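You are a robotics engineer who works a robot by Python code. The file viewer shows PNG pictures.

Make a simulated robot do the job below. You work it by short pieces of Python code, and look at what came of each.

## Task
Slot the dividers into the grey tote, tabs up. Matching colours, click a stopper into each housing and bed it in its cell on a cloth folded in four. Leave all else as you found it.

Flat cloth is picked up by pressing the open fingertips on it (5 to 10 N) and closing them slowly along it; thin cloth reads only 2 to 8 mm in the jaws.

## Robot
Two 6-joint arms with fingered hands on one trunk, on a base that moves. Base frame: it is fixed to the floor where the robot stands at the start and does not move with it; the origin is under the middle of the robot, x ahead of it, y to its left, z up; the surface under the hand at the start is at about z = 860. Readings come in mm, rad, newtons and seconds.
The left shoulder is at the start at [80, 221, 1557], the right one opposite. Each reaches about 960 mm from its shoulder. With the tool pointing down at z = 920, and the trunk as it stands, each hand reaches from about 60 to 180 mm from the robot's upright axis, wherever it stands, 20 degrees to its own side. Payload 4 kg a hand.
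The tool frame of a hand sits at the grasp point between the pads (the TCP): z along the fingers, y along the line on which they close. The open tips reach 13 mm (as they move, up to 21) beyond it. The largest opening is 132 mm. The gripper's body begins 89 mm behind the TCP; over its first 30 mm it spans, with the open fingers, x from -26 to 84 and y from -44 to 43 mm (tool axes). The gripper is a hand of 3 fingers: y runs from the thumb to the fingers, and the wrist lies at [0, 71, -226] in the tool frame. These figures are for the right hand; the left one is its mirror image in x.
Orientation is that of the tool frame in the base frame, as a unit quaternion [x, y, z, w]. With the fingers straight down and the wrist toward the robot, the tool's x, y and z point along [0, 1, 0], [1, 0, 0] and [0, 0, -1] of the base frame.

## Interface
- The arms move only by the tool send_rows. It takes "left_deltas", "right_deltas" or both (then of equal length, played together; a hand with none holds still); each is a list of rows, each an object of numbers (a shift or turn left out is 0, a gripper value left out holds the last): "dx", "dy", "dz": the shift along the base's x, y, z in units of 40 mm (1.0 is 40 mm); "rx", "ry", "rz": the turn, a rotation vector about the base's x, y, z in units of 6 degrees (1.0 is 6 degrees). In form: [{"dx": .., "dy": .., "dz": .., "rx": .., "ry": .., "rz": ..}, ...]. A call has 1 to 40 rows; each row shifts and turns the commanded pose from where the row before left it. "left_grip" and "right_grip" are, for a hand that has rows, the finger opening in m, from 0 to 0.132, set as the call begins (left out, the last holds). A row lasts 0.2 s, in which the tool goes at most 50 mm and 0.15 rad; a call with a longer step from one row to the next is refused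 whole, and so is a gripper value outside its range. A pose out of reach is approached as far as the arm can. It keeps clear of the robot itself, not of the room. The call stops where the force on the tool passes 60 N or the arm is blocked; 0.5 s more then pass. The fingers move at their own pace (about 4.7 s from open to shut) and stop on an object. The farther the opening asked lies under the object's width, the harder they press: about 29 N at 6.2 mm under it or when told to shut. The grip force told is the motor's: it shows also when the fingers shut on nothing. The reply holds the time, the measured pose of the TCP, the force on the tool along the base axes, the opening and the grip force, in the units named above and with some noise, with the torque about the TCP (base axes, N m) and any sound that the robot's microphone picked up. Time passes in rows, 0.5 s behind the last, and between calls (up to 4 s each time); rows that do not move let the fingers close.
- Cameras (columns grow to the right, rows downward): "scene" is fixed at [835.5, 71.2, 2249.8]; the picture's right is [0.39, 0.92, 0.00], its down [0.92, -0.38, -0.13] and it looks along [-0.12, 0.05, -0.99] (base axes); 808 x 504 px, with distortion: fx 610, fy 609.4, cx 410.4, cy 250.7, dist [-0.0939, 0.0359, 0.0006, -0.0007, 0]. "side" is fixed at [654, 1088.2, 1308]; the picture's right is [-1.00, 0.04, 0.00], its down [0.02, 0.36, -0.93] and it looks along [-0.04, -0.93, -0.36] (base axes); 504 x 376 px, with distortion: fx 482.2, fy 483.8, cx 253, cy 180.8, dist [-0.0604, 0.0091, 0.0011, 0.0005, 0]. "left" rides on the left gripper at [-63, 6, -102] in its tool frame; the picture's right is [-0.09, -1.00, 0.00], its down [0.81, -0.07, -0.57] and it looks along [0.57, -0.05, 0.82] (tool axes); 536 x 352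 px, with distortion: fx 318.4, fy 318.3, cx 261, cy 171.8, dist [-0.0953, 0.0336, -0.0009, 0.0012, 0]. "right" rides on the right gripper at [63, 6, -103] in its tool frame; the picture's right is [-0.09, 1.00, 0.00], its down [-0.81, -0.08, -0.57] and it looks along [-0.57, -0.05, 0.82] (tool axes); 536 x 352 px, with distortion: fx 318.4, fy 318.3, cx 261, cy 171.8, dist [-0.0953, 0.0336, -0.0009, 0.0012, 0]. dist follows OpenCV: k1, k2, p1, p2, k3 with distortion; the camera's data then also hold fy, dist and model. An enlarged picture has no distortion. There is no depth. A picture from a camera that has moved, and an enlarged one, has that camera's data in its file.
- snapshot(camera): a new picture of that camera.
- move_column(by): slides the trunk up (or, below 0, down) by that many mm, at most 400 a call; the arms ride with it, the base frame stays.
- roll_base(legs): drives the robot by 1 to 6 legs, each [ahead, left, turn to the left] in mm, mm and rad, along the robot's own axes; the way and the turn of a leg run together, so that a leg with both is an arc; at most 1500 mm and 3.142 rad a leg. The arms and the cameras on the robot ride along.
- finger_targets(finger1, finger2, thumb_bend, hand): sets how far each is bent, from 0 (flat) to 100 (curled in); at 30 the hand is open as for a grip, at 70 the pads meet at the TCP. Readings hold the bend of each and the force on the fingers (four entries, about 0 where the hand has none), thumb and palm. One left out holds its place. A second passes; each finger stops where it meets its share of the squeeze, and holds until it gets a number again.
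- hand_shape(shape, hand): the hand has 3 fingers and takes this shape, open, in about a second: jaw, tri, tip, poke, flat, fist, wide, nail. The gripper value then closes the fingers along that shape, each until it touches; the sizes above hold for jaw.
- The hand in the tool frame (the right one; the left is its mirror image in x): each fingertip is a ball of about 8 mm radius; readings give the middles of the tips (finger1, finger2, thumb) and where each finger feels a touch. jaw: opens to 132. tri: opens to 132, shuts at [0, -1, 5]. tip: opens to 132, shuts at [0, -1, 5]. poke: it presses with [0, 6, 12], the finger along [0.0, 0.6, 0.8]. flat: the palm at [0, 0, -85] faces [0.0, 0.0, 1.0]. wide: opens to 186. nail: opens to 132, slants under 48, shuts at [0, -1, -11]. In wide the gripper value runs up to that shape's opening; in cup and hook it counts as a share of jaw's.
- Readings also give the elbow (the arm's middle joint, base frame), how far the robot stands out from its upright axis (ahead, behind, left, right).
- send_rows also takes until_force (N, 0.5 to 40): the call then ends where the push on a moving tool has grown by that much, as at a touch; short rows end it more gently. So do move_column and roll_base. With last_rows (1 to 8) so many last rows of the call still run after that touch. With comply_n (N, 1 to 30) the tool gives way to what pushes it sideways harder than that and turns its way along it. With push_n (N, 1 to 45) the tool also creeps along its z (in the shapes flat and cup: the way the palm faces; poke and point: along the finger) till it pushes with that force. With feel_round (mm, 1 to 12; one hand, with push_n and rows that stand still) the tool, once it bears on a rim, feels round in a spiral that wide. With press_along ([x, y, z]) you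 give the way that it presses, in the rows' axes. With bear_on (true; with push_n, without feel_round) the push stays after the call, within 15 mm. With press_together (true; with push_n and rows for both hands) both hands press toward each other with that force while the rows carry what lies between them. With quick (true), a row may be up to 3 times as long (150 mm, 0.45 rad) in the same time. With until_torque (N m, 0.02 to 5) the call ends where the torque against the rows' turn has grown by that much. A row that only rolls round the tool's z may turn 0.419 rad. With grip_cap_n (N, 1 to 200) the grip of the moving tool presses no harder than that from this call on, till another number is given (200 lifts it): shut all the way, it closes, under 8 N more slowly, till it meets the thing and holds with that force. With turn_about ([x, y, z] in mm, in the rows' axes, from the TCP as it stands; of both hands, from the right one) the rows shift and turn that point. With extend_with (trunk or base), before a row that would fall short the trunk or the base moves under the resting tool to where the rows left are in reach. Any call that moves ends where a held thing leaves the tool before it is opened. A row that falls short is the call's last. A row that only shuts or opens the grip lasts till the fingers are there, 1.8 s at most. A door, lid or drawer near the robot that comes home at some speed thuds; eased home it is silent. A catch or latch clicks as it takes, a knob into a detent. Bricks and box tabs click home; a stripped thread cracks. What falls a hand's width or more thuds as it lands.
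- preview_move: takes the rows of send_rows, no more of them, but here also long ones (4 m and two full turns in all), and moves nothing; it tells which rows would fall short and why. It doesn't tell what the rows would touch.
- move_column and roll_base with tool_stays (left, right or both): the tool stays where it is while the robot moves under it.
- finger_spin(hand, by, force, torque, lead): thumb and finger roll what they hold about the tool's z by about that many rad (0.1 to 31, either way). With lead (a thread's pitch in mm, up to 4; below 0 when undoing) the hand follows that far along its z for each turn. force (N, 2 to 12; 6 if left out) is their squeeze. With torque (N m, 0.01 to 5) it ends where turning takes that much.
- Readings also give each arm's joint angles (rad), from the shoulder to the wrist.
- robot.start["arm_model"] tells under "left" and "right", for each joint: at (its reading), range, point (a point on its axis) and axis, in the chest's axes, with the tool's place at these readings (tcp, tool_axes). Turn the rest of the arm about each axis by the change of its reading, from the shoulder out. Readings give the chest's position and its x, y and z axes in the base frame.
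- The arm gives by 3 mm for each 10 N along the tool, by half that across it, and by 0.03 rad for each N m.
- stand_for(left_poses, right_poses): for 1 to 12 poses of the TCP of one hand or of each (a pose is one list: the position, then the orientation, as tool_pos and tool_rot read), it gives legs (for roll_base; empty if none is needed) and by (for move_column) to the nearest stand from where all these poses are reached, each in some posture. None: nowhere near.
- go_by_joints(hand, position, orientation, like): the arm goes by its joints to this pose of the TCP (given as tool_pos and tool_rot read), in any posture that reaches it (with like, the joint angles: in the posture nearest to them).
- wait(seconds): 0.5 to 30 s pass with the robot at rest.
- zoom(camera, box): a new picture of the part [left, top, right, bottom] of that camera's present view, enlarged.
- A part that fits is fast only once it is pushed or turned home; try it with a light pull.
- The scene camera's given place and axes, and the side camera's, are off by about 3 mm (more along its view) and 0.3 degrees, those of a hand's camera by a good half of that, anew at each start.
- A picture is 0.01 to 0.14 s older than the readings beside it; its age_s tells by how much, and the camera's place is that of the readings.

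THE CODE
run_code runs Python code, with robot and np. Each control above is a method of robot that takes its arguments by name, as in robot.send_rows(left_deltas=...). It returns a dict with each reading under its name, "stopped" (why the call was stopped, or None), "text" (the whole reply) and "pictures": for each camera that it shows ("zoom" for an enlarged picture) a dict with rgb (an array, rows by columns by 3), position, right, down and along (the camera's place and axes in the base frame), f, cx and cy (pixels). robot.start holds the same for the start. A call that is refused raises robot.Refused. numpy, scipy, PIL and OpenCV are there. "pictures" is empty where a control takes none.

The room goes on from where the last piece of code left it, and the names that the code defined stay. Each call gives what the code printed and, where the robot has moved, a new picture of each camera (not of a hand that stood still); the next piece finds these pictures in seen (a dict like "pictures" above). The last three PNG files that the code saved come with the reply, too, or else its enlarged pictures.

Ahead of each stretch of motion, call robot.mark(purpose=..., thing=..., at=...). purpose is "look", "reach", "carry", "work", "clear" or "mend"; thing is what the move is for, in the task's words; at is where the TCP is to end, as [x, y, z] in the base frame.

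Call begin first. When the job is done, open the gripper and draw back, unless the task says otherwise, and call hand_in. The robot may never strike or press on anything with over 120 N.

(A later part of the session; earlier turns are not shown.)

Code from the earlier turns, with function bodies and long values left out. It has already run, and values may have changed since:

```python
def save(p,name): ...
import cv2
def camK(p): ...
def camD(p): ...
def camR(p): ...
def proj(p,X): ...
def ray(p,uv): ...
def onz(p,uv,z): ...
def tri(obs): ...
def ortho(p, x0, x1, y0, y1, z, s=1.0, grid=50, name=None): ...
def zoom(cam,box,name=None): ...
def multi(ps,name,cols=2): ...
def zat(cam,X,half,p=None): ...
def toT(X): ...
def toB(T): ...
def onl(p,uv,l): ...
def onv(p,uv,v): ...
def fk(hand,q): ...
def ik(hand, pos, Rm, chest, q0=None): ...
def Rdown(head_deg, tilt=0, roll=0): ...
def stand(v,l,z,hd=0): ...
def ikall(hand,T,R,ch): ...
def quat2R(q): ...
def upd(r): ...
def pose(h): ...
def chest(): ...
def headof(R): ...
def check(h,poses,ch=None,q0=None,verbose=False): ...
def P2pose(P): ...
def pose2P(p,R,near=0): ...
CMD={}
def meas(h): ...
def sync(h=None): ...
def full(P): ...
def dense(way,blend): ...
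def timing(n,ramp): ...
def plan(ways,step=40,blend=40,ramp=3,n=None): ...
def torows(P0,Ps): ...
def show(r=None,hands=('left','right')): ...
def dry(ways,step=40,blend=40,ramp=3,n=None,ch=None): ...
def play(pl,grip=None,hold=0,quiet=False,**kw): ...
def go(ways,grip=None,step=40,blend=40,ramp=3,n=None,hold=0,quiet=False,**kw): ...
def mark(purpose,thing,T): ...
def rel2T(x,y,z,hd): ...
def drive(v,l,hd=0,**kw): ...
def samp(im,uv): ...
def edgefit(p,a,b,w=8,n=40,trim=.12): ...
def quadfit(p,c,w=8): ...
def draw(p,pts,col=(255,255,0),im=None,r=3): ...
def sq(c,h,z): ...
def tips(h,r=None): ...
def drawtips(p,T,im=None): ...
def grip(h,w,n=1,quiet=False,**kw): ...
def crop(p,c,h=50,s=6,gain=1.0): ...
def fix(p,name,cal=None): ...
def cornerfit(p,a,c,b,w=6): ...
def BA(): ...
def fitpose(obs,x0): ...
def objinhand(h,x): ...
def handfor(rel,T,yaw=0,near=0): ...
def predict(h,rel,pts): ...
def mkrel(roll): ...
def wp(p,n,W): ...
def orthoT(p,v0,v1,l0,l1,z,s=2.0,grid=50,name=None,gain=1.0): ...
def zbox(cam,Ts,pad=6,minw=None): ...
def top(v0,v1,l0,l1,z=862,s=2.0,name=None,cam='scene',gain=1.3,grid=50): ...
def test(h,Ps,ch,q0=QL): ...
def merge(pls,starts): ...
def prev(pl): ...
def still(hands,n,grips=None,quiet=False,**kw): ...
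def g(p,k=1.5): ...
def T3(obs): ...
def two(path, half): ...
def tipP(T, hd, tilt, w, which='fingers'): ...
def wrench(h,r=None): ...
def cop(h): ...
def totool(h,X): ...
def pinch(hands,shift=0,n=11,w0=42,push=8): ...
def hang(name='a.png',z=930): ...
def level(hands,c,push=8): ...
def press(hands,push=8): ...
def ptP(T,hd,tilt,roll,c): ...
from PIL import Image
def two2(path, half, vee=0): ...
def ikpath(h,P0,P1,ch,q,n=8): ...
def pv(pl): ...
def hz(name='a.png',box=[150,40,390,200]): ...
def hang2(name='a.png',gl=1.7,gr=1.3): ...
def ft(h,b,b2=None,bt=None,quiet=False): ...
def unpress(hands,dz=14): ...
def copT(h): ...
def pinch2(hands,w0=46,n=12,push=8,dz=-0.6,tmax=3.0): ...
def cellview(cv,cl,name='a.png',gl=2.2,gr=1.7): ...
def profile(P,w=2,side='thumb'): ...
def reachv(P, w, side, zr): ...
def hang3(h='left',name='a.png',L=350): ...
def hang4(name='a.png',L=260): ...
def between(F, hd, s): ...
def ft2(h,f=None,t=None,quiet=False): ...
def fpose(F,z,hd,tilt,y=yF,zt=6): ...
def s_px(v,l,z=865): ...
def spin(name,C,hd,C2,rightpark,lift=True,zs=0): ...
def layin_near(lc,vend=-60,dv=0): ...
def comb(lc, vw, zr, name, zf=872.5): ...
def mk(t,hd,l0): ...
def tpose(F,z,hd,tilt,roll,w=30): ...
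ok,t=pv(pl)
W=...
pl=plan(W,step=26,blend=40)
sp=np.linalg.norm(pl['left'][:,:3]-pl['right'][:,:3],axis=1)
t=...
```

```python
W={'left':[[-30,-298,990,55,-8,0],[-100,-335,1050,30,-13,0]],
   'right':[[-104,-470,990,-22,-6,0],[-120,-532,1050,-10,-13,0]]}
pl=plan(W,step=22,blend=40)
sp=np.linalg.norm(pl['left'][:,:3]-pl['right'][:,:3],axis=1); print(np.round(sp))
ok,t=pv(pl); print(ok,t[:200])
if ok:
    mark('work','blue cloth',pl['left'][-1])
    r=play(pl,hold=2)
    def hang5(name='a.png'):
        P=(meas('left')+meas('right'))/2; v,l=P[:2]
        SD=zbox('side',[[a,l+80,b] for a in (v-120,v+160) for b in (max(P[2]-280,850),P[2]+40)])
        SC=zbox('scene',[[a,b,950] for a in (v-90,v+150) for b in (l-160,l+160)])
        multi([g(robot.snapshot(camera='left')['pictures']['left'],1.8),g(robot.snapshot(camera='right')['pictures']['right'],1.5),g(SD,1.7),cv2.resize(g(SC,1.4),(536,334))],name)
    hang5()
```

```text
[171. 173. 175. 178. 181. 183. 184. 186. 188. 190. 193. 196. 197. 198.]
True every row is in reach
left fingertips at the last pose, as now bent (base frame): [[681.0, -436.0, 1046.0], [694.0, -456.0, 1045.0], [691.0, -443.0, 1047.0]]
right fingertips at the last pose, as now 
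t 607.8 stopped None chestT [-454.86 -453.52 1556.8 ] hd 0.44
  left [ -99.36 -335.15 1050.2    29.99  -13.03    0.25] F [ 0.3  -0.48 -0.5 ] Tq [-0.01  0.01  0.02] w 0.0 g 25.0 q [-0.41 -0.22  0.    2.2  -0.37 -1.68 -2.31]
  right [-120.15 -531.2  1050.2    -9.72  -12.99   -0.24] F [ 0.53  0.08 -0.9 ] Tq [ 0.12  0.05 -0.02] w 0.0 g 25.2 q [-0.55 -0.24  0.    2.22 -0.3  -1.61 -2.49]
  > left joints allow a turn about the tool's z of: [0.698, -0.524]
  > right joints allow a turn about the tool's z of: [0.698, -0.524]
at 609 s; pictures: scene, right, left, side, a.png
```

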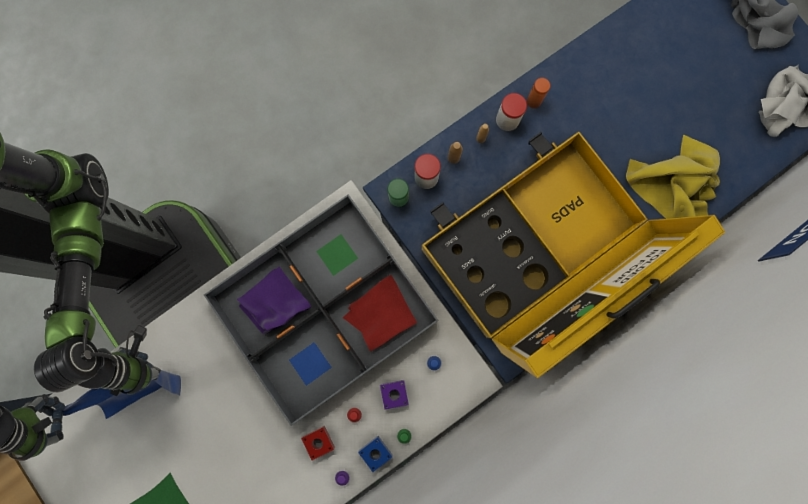

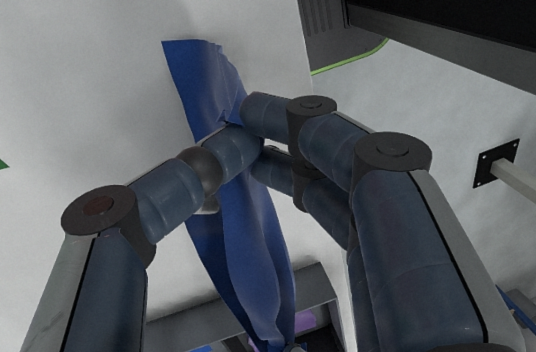

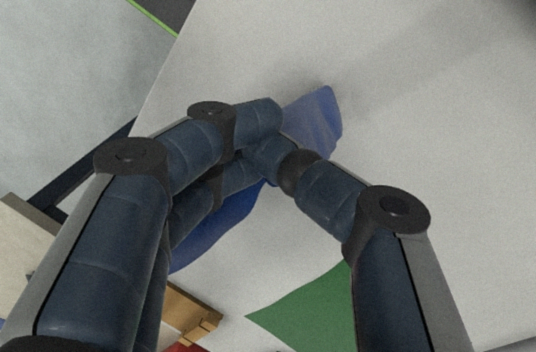

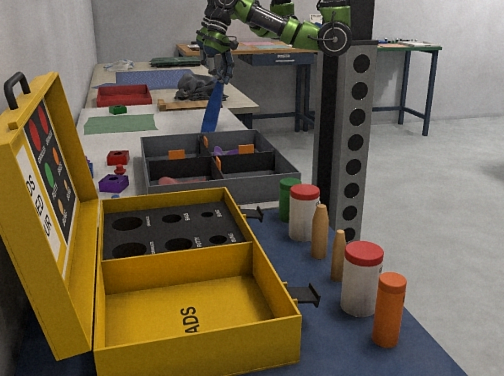

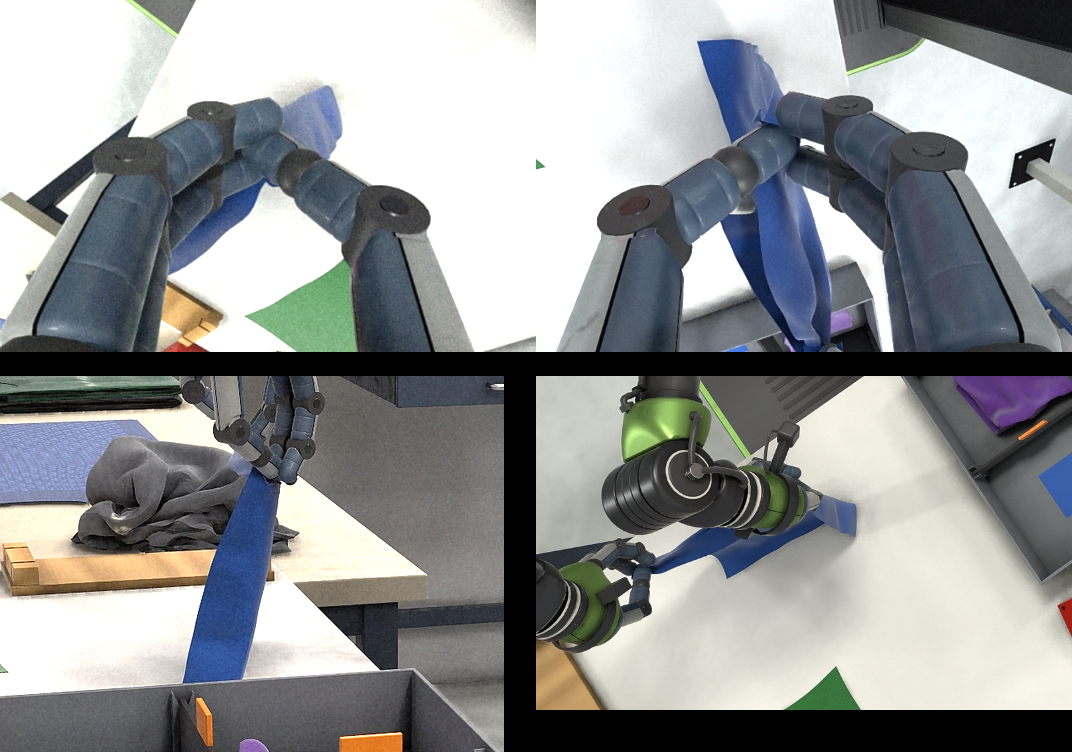

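```python
W={'left':[[-135,-338,1105,22,-18,0],[-215,-338,1132,14,-21,0]],
   'right':[[-145,-545,1105,-6,-18,0],[-215,-552,1132,-3,-21,0]]}
pl=plan(W,step=20,blend=30)
sp=np.linalg.norm(pl['left'][:,:3]-pl['right'][:,:3],axis=1); print(np.round(sp))
ok,t=pv(pl); print(ok,t[:400])
if ok:
    mark('work','blue cloth',pl['left'][-1])
    r=play(pl,hold=2)
    hang5()
```

```text
[199. 200. 202. 204. 207. 208. 210. 212. 213. 214. 214.]
True every row is in reach
left fingertips at the last pose, as now bent (base frame): [[572.0, -463.0, 1128.0], [579.0, -487.0, 1128.0], [579.0, -473.0, 1128.0]]
right fingertips at the last pose, as now bent (base frame): [[624.0, -694.0, 1129.0], [620.0, -670.0, 1129.0], [633.0, -680.0, 1127.0]]
t 611.4 stopped None chestT [-455.29 -453.62 1556.8 ] hd 0.44
  left [-213.23 -339.26 1131.9    13.76  -21.1     0.22] F [-0.18 -2.94 -1.2 ] Tq [-0.08 -0.04  0.04] w 0.0 g 25.6 q [-0.53 -0.34  0.    2.56 -0.24 -1.97 -2.5 ]
  right [-215.62 -550.95 1132.6    -2.66  -20.83   -0.22] F [ 0.65  2.31 -0.4 ] Tq [ 0.19  0.09 -0.04] w 0.0 g 24.8 q [-0.61 -0.32  0.    2.55 -0.22 -1.95 -2.59]
  > left joints allow a turn about the tool's z of: [0.0, 0.0]
  > right joints allow a turn about the tool's z of: [0.0, 0.0]
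at 613 s; pictures: scene, right, left, side, a.png
```

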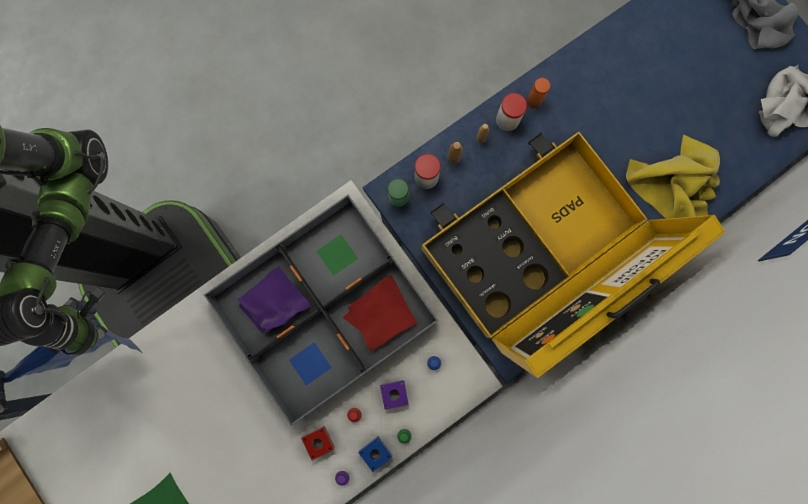

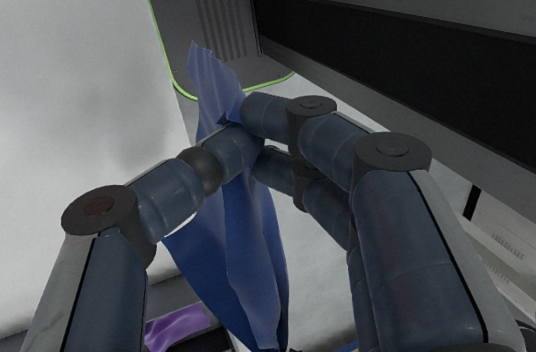

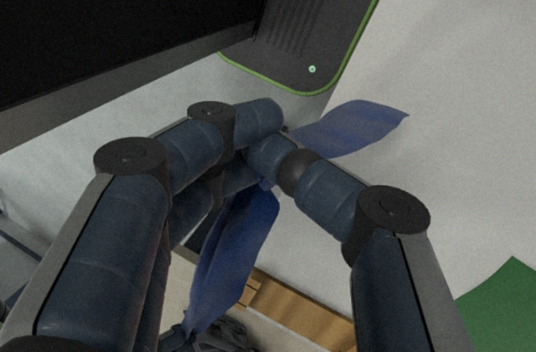

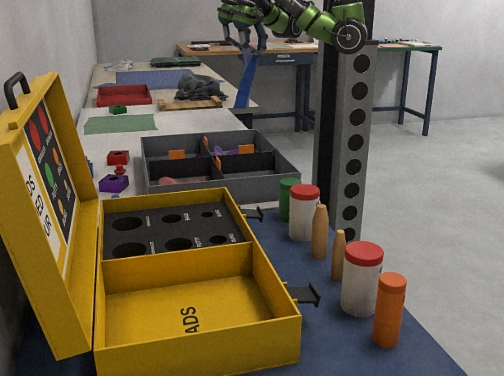

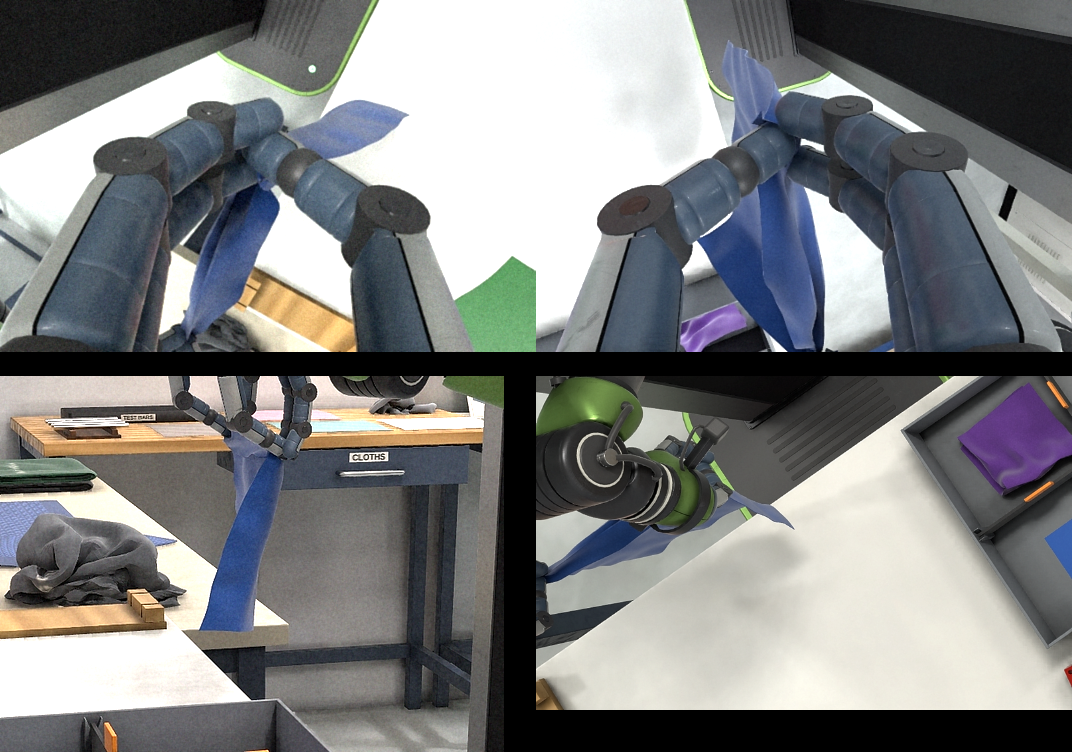

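```python
zl=fix(zoom('left',[130,70,470,352]),'left'); zr=fix(zoom('right',[100,20,400,352]),'right')
Image.fromarray(cv2.resize(g(zl,2.0),None,fx=1.8,fy=1.8,interpolation=cv2.INTER_CUBIC)).save('a.png')
Image.fromarray(cv2.resize(g(zr,1.7),None,fx=1.8,fy=1.8,interpolation=cv2.INTER_CUBIC)).save('b.png')
SD=zbox('side',[[a,-340,b] for a in (-260,-150) for b in (1050,1160)])
SD2=zbox('side',[[a,-340,b] for a in (-260,-150) for b in (870,1140)])
SC=zbox('scene',[[a,b,1000] for a in (-260,-130) for b in (-560,-300)])
multi([g(SD,1.9),g(SD2,1.8),cv2.resize(g(SC,1.5),(536,334))],'c.png')
PL=fix(robot.snapshot(camera='left')['pictures']['left'],'left'); PS=fix(robot.snapshot(camera='scene')['pictures']['scene'],'scene'); PD=fix(robot.snapshot(camera='side')['pictures']['side'],'side'); PR=fix(robot.snapshot(camera='right')['pictures']['right'],'right')
print(T3([(PL,(409,115)),(PS,(142,352)),(PD,(233,108))]))
print(toT(onz(PR,(192,40),895)))
```

```text
(array([-136.88, -358.67,  953.14]), array([1.9, 0.7, 0.2]))
[[-234.66 -545.6   895.  ]]
at 613 s; pictures: a.png, b.png, c.png
```

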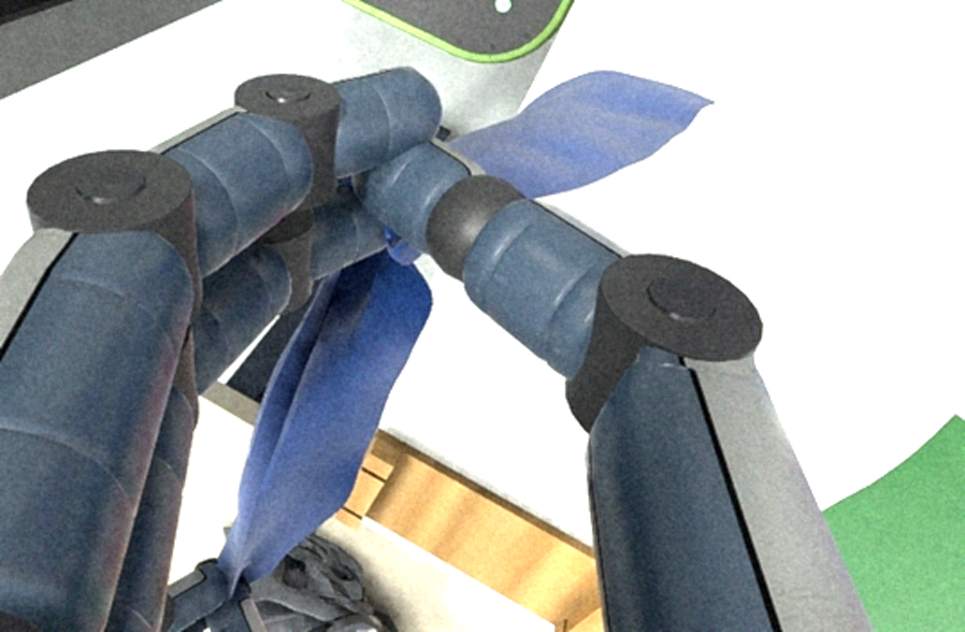

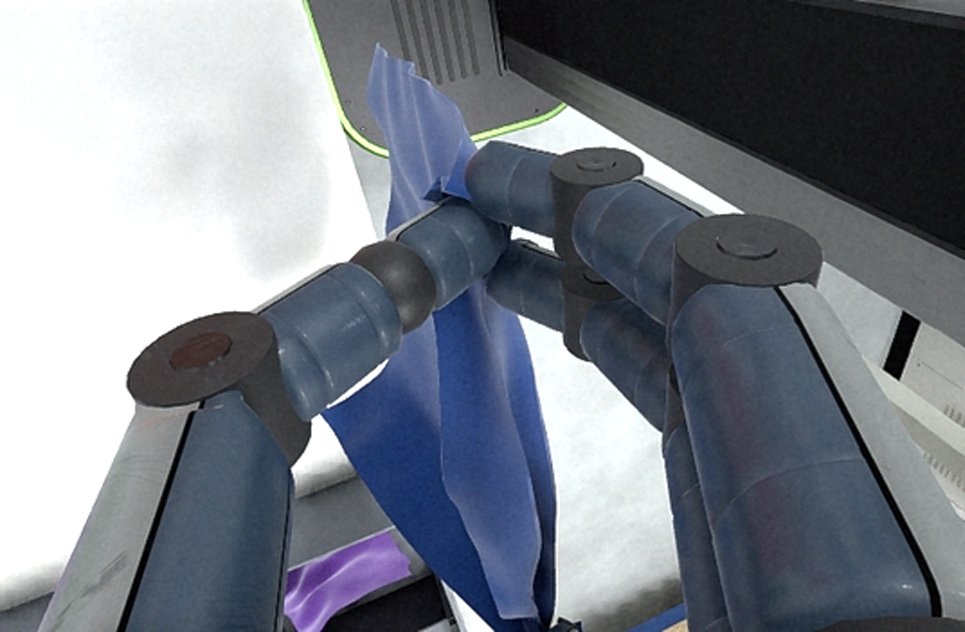

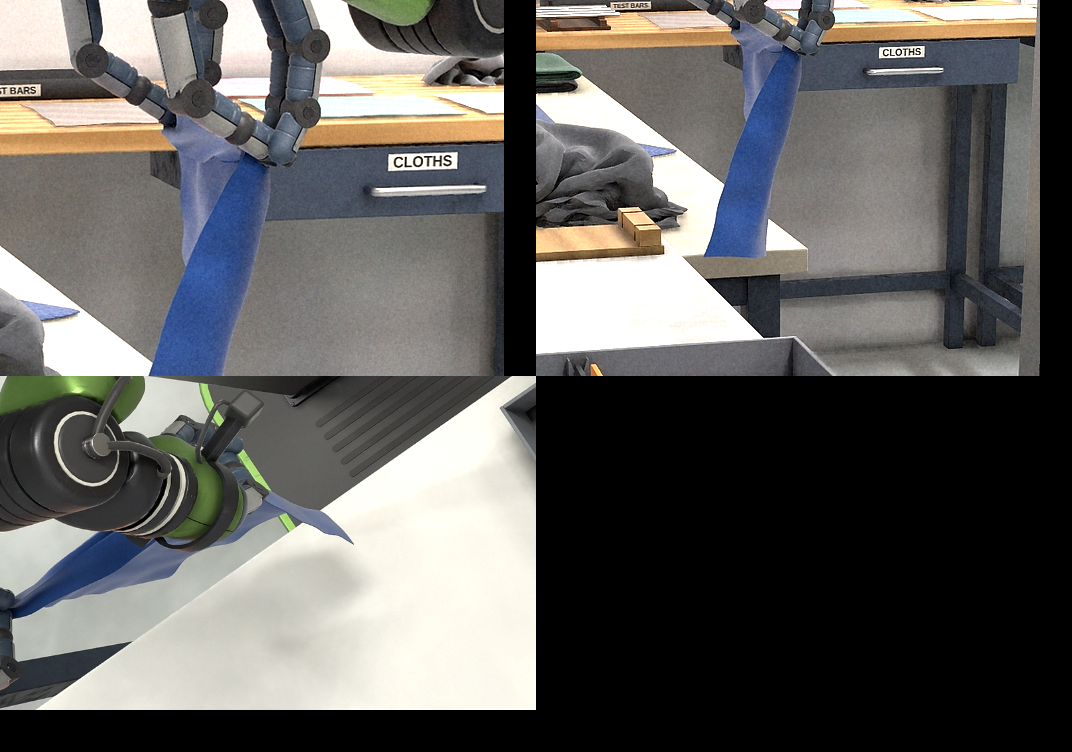

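```python
W={'left':[[-240,-336,1075,12,-22,0],[-258,-332,1010,10,-22,0],[-245,-330,945,8,-20,0]],
   'right':[[-240,-546,1075,-2,-22,0],[-258,-542,1010,-1,-22,0],[-245,-540,945,0,-20,0]]}
pl=plan(W,step=24,blend=30)
ok,t=pv(pl); print(ok,t[:500])
if ok:
    mark('work','blue cloth',pl['left'][-1])
    r=play(pl,hold=1)
    hang5()
```

```text
True every row is in reach
left fingertips at the last pose, as now bent (base frame): [[542.0, -462.0, 941.0], [546.0, -486.0, 941.0], [548.0, -472.0, 941.0]]
right fingertips at the last pose, as now bent (base frame): [[593.0, -689.0, 942.0], [587.0, -666.0, 942.0], [600.0, -675.0, 940.0]]
t 615.5 stopped None chestT [-455.87 -453.49 1556.9 ] hd 0.44
  left [-245.16 -330.41  945.6     7.8   -20.18    0.31] F [-0.07 -1.63 -1.7 ] Tq [0.   0.   0.03] w 0.0 g 24.8 q [-0.59 -0.57  0.    2.14 -0.23 -1.31 -2.39]
  right [-246.24 -539.22  946.1     0.44  -20.12   -0.45] F [ 0.82  0.42 -0.2 ] Tq [ 0.14  0.09 -0.05] w 0.0 g 25.0 q [-0.75 -0.51  0.    2.11 -0.24 -1.34 -2.36]
  > left joints allow a turn about the tool's z of: [0.349, -1.047]
  > right joints allow a turn about the tool's z of: [1.047, -0.349]
at 618 s; pictures: scene, right, left, side, a.png
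```

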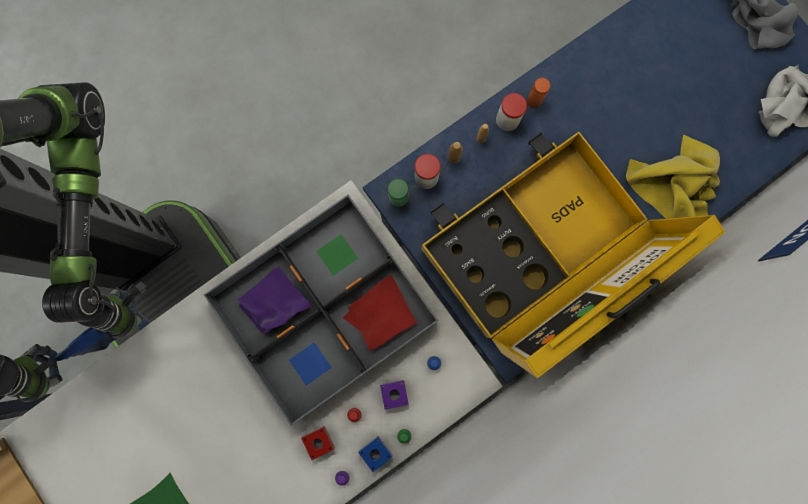

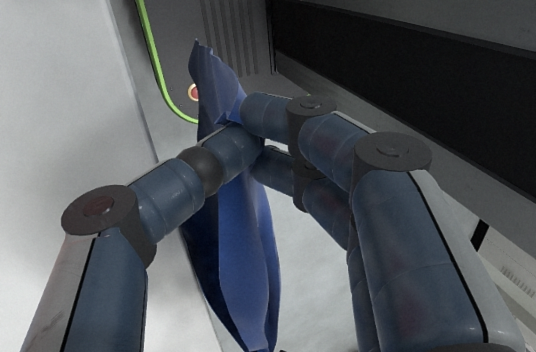

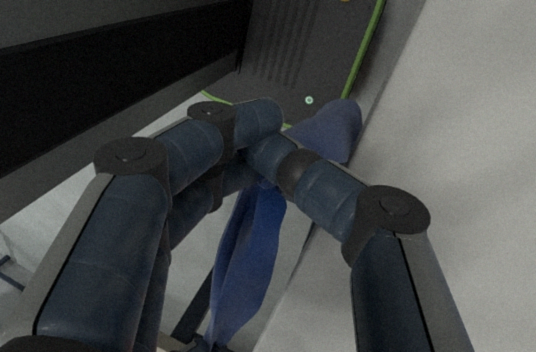

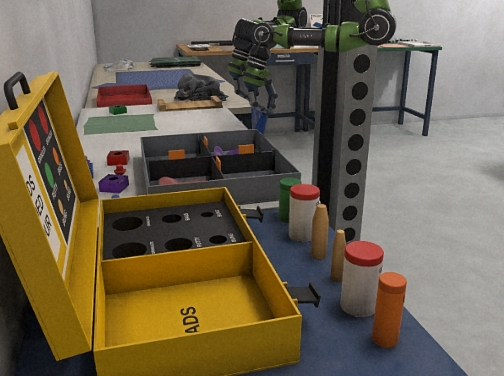

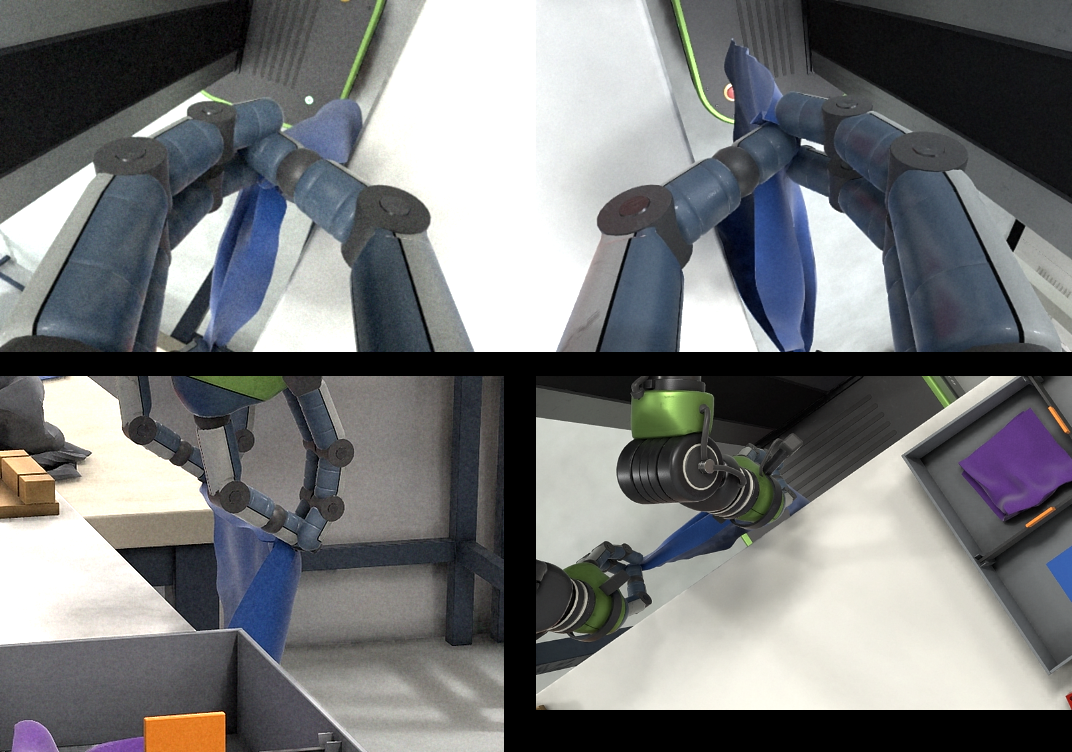

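```python
zl=fix(zoom('left',[250,70,410,200]),'left'); zr=fix(zoom('right',[150,170,300,352]),'right')
Image.fromarray(cv2.resize(g(zl,2.4),None,fx=1.8,fy=1.8,interpolation=cv2.INTER_CUBIC)).save('a.png')
Image.fromarray(cv2.resize(g(zr,2.2),None,fx=1.8,fy=1.8,interpolation=cv2.INTER_CUBIC)).save('b.png')
PL=fix(robot.snapshot(camera='left')['pictures']['left'],'left')
for uv in [(345,98),(361,115),(350,160),(325,105)]:
    print(uv,[np.round(toT(onz(PL,uv,z))[0]) for z in (760,800,840,860)])
```

```text
(345, 98) [array([-222., -368.,  760.]), array([-222., -353.,  800.]), array([-222., -338.,  840.]), array([-222., -331.,  860.])]
(361, 115) [array([-202., -377.,  760.]), array([-205., -361.,  800.]), array([-208., -345.,  840.]), array([-210., -337.,  860.])]
(350, 160) [array([-194., -425.,  760.]), array([-198., -403.,  800.]), array([-202., -380.,  840.]), array([-204., -369.,  860.])]
(325, 105) [array([-236., -381.,  760.]), array([-234., -364.,  800.]), array([-233., -348.,  840.]), array([-232., -339.,  860.])]
at 618 s; pictures: a.png, b.png
```

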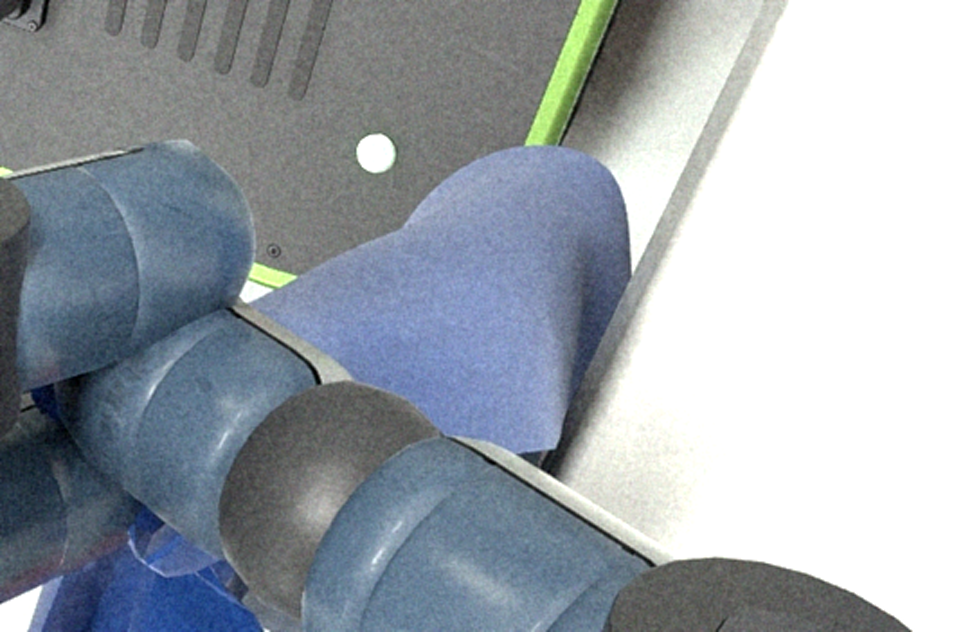

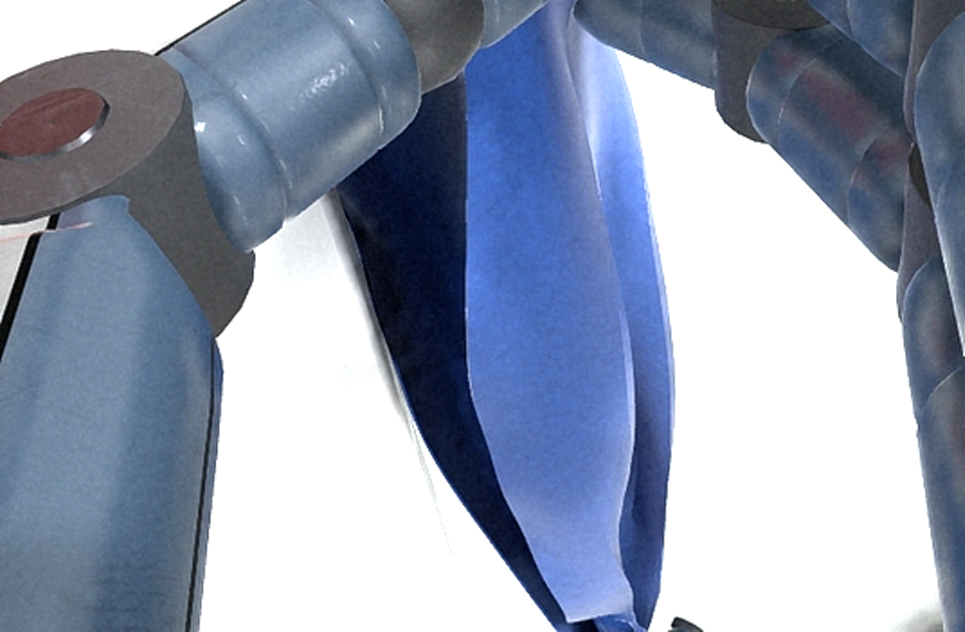

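```python
Lw=np.array([[-276,-312,950,6,-22,0],[-274,-280,948,4,-22,0],[-240,-292,932,4,-20,0],[-200,-325,910,4,-18,0],[-160,-352,900,4,-17,0]],float)
Rw=Lw.copy(); Rw[:,1]-=209; Rw[:,3]=0
pl=plan({'left':Lw,'right':Rw},step=18,blend=20)
ok,t=pv(pl); print(ok,t[:500])
if ok:
    mark('work','blue cloth',pl['left'][-1])
    r=play(pl,hold=1)
    hang5()
    zl=fix(zoom('left',[120,0,420,200]),'left')
    Image.fromarray(cv2.resize(g(zl,2.0),None,fx=1.8,fy=1.8,interpolation=cv2.INTER_CUBIC)).save('b.png')
```

```text
True every row is in reach
left fingertips at the last pose, as now bent (base frame): [[631.0, -463.0, 896.0], [633.0, -487.0, 895.0], [636.0, -474.0, 897.0]]
right fingertips at the last pose, as now bent (base frame): [[680.0, -690.0, 896.0], [675.0, -667.0, 896.0], [687.0, -676.0, 895.0]]
t 621.5 stopped None chestT [-455.19 -453.65 1556.8 ] hd 0.44
  left [-159.71 -352.79  900.1     4.1   -16.86   -0.02] F [-0.7  -1.68 -1.1 ] Tq [ 0.03 -0.1   0.02] w 0.0 g 24.6 q [-0.52 -0.35  0.    1.87 -0.23 -1.19 -2.51]
  right [-161.59 -560.59  900.3     0.13  -17.12    0.04] F [ 0.21  0.46 -0.6 ] Tq [ 0.14  0.03 -0.06] w 0.0 g 24.9 q [-0.48 -0.37  0.    1.89 -0.2  -1.17 -2.61]
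  > left joints allow a turn about the tool's z of: [0.349, -1.396]
  > right joints allow a turn about the tool's z of: [1.396, -0.175]
at 625 s; pictures: scene, right, left, side, a.png, b.png
```

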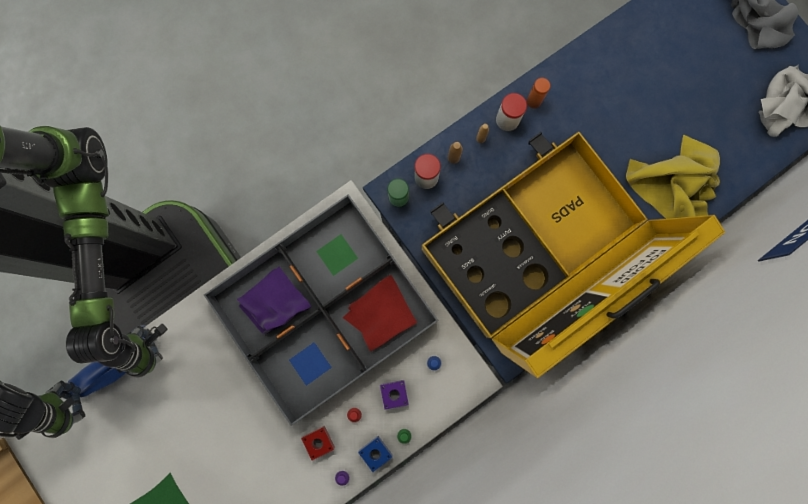

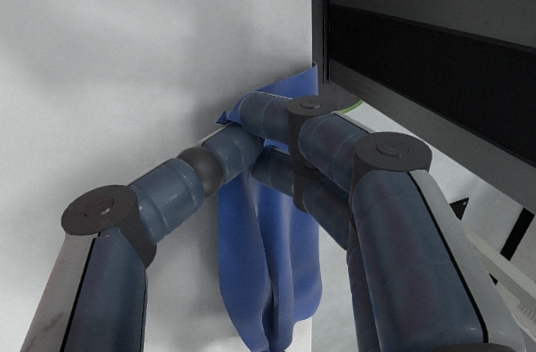

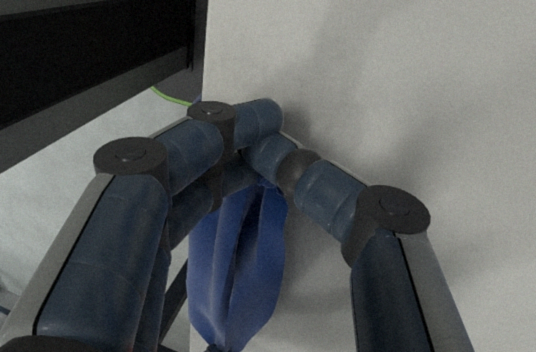

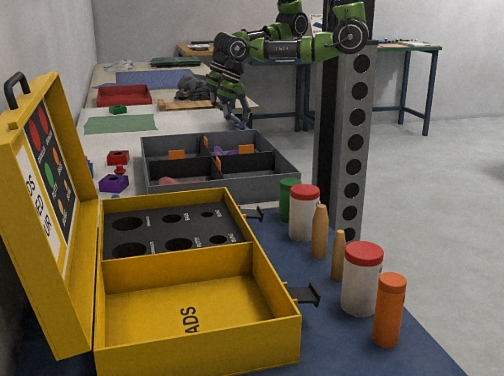

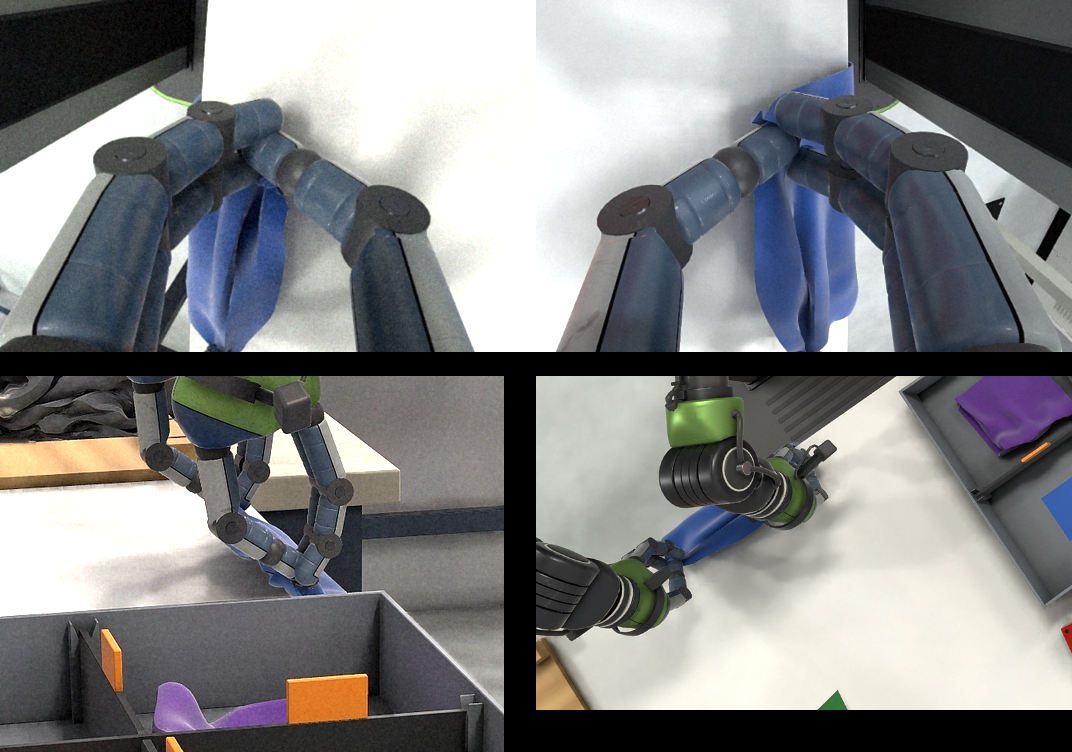

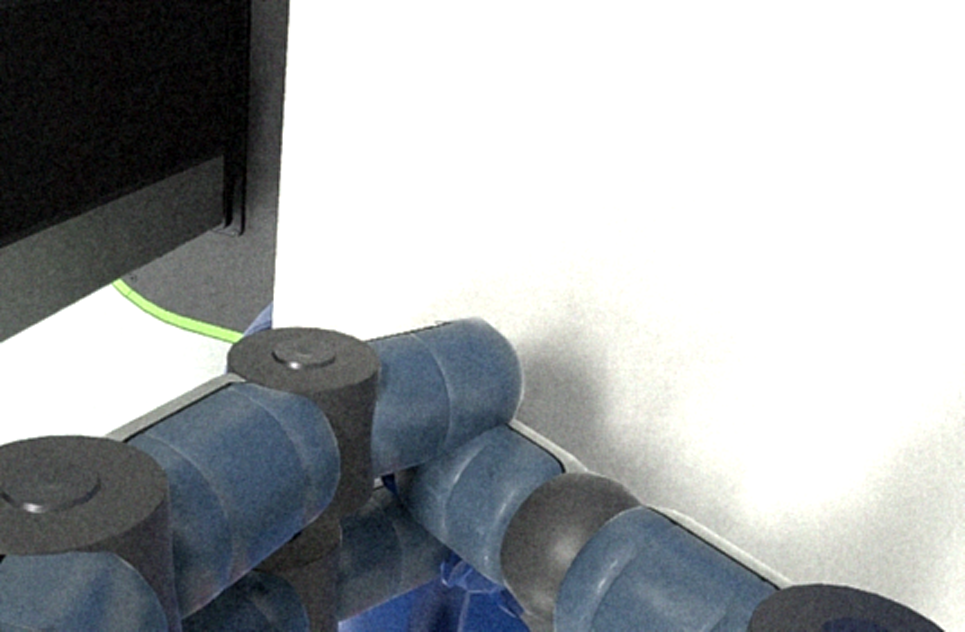

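```python
Lw=np.array([[-90,-378,894,4,-17,0],[-20,-390,891,4,-17,0],[40,-392,890,4,-16,0]],float)
Rw=Lw.copy(); Rw[:,1]-=209; Rw[:,3]=0
pl=plan({'left':Lw,'right':Rw},step=20,blend=20)
ok,t=pv(pl); print(ok,t[:500])
if ok:
    mark('work','blue cloth',pl['left'][-1])
    r=play(pl,hold=1)
    top(-260,130,-700,-280,863,2.0,'a.png',gain=1.5)
    a=orthoT(fix(robot.snapshot(camera='left')['pictures']['left'],'left'),-220,120,-640,-300,863,1.6,50,None,1.8)
    b=orthoT(fix(robot.snapshot(camera='right')['pictures']['right'],'right'),-220,120,-660,-320,863,1.6,50,None,1.5)
    multi([a,b],'b.png')
```

```text
True every row is in reach
left fingertips at the last pose, as now bent (base frame): [[835.0, -456.0, 886.0], [838.0, -481.0, 885.0], [840.0, -467.0, 886.0]]
right fingertips at the last pose, as now bent (base frame): [[884.0, -683.0, 886.0], [879.0, -660.0, 886.0], [892.0, -669.0, 885.0]]
t 628.4 stopped None chestT [-452.91 -453.98 1556.8 ] hd 0.44
  left [  41.14 -392.48  890.      4.19  -16.1    -0.17] F [-0.53 -0.08 -1.  ] Tq [-0.07 -0.1   0.03] w 0.0 g 25.7 q [-0.38  0.18  0.    1.31 -0.2  -1.11 -2.64]
  right [  39.59 -601.07  890.4     0.24  -15.82   -0.4 ] F [ 0.15 -0.24 -0.9 ] Tq [ 0.07  0.   -0.06] w 0.0 g 25.1 q [-0.17  0.09  0.    1.42 -0.07 -1.09 -2.95]
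  > left joints allow a turn about the tool's z of: [0.175, -1.92]
  > right joints allow a turn about the tool's z of: [3.316, 0.0]
at 629 s; pictures: scene, right, left, side, a.png, b.png
```

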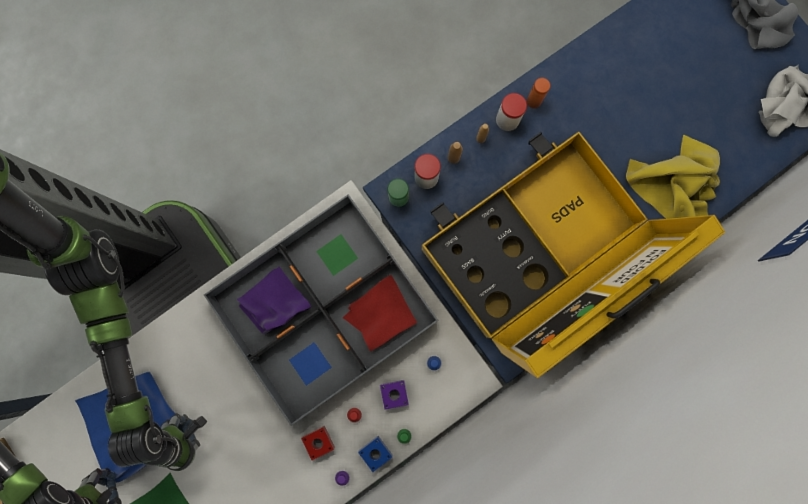

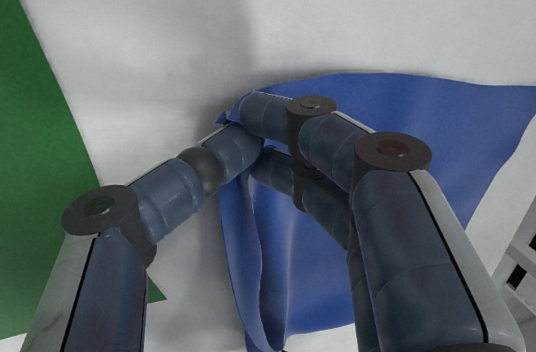

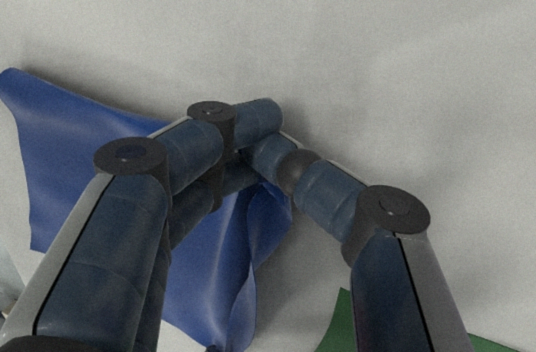

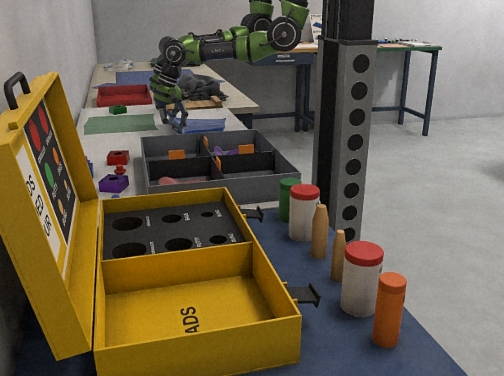

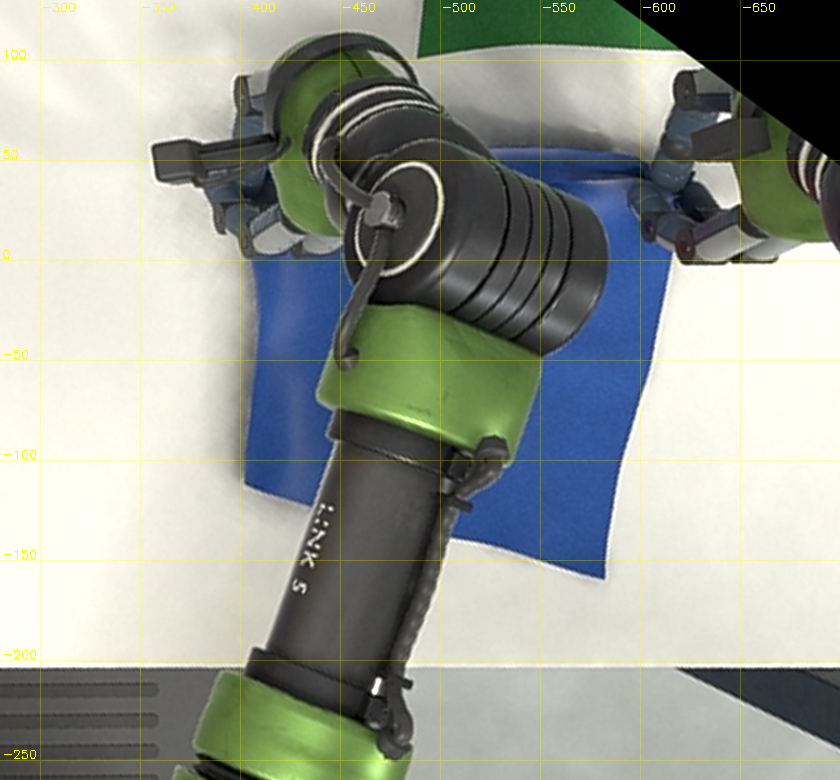

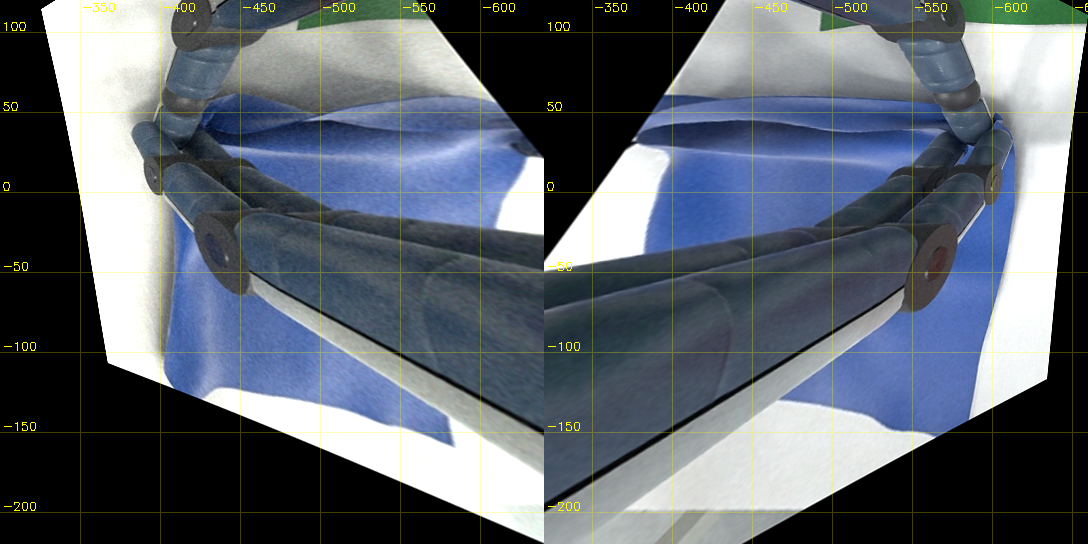

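```python
zl=fix(zoom('left',[170,150,330,352]),'left'); zr=fix(zoom('right',[170,150,330,352]),'right')
Image.fromarray(cv2.resize(g(zl,2.4),None,fx=1.8,fy=1.8,interpolation=cv2.INTER_CUBIC)).save('a.png')
Image.fromarray(cv2.resize(g(zr,1.9),None,fx=1.8,fy=1.8,interpolation=cv2.INTER_CUBIC)).save('b.png')
SD=zbox('side',[[a,-420,b] for a in (-170,90) for b in (850,930)]); Image.fromarray(cv2.resize(g(SD,1.7),None,fx=2,fy=2,interpolation=cv2.INTER_CUBIC)).save('c.png')
```

```text
at 629 s; pictures: a.png, b.png, c.png
```

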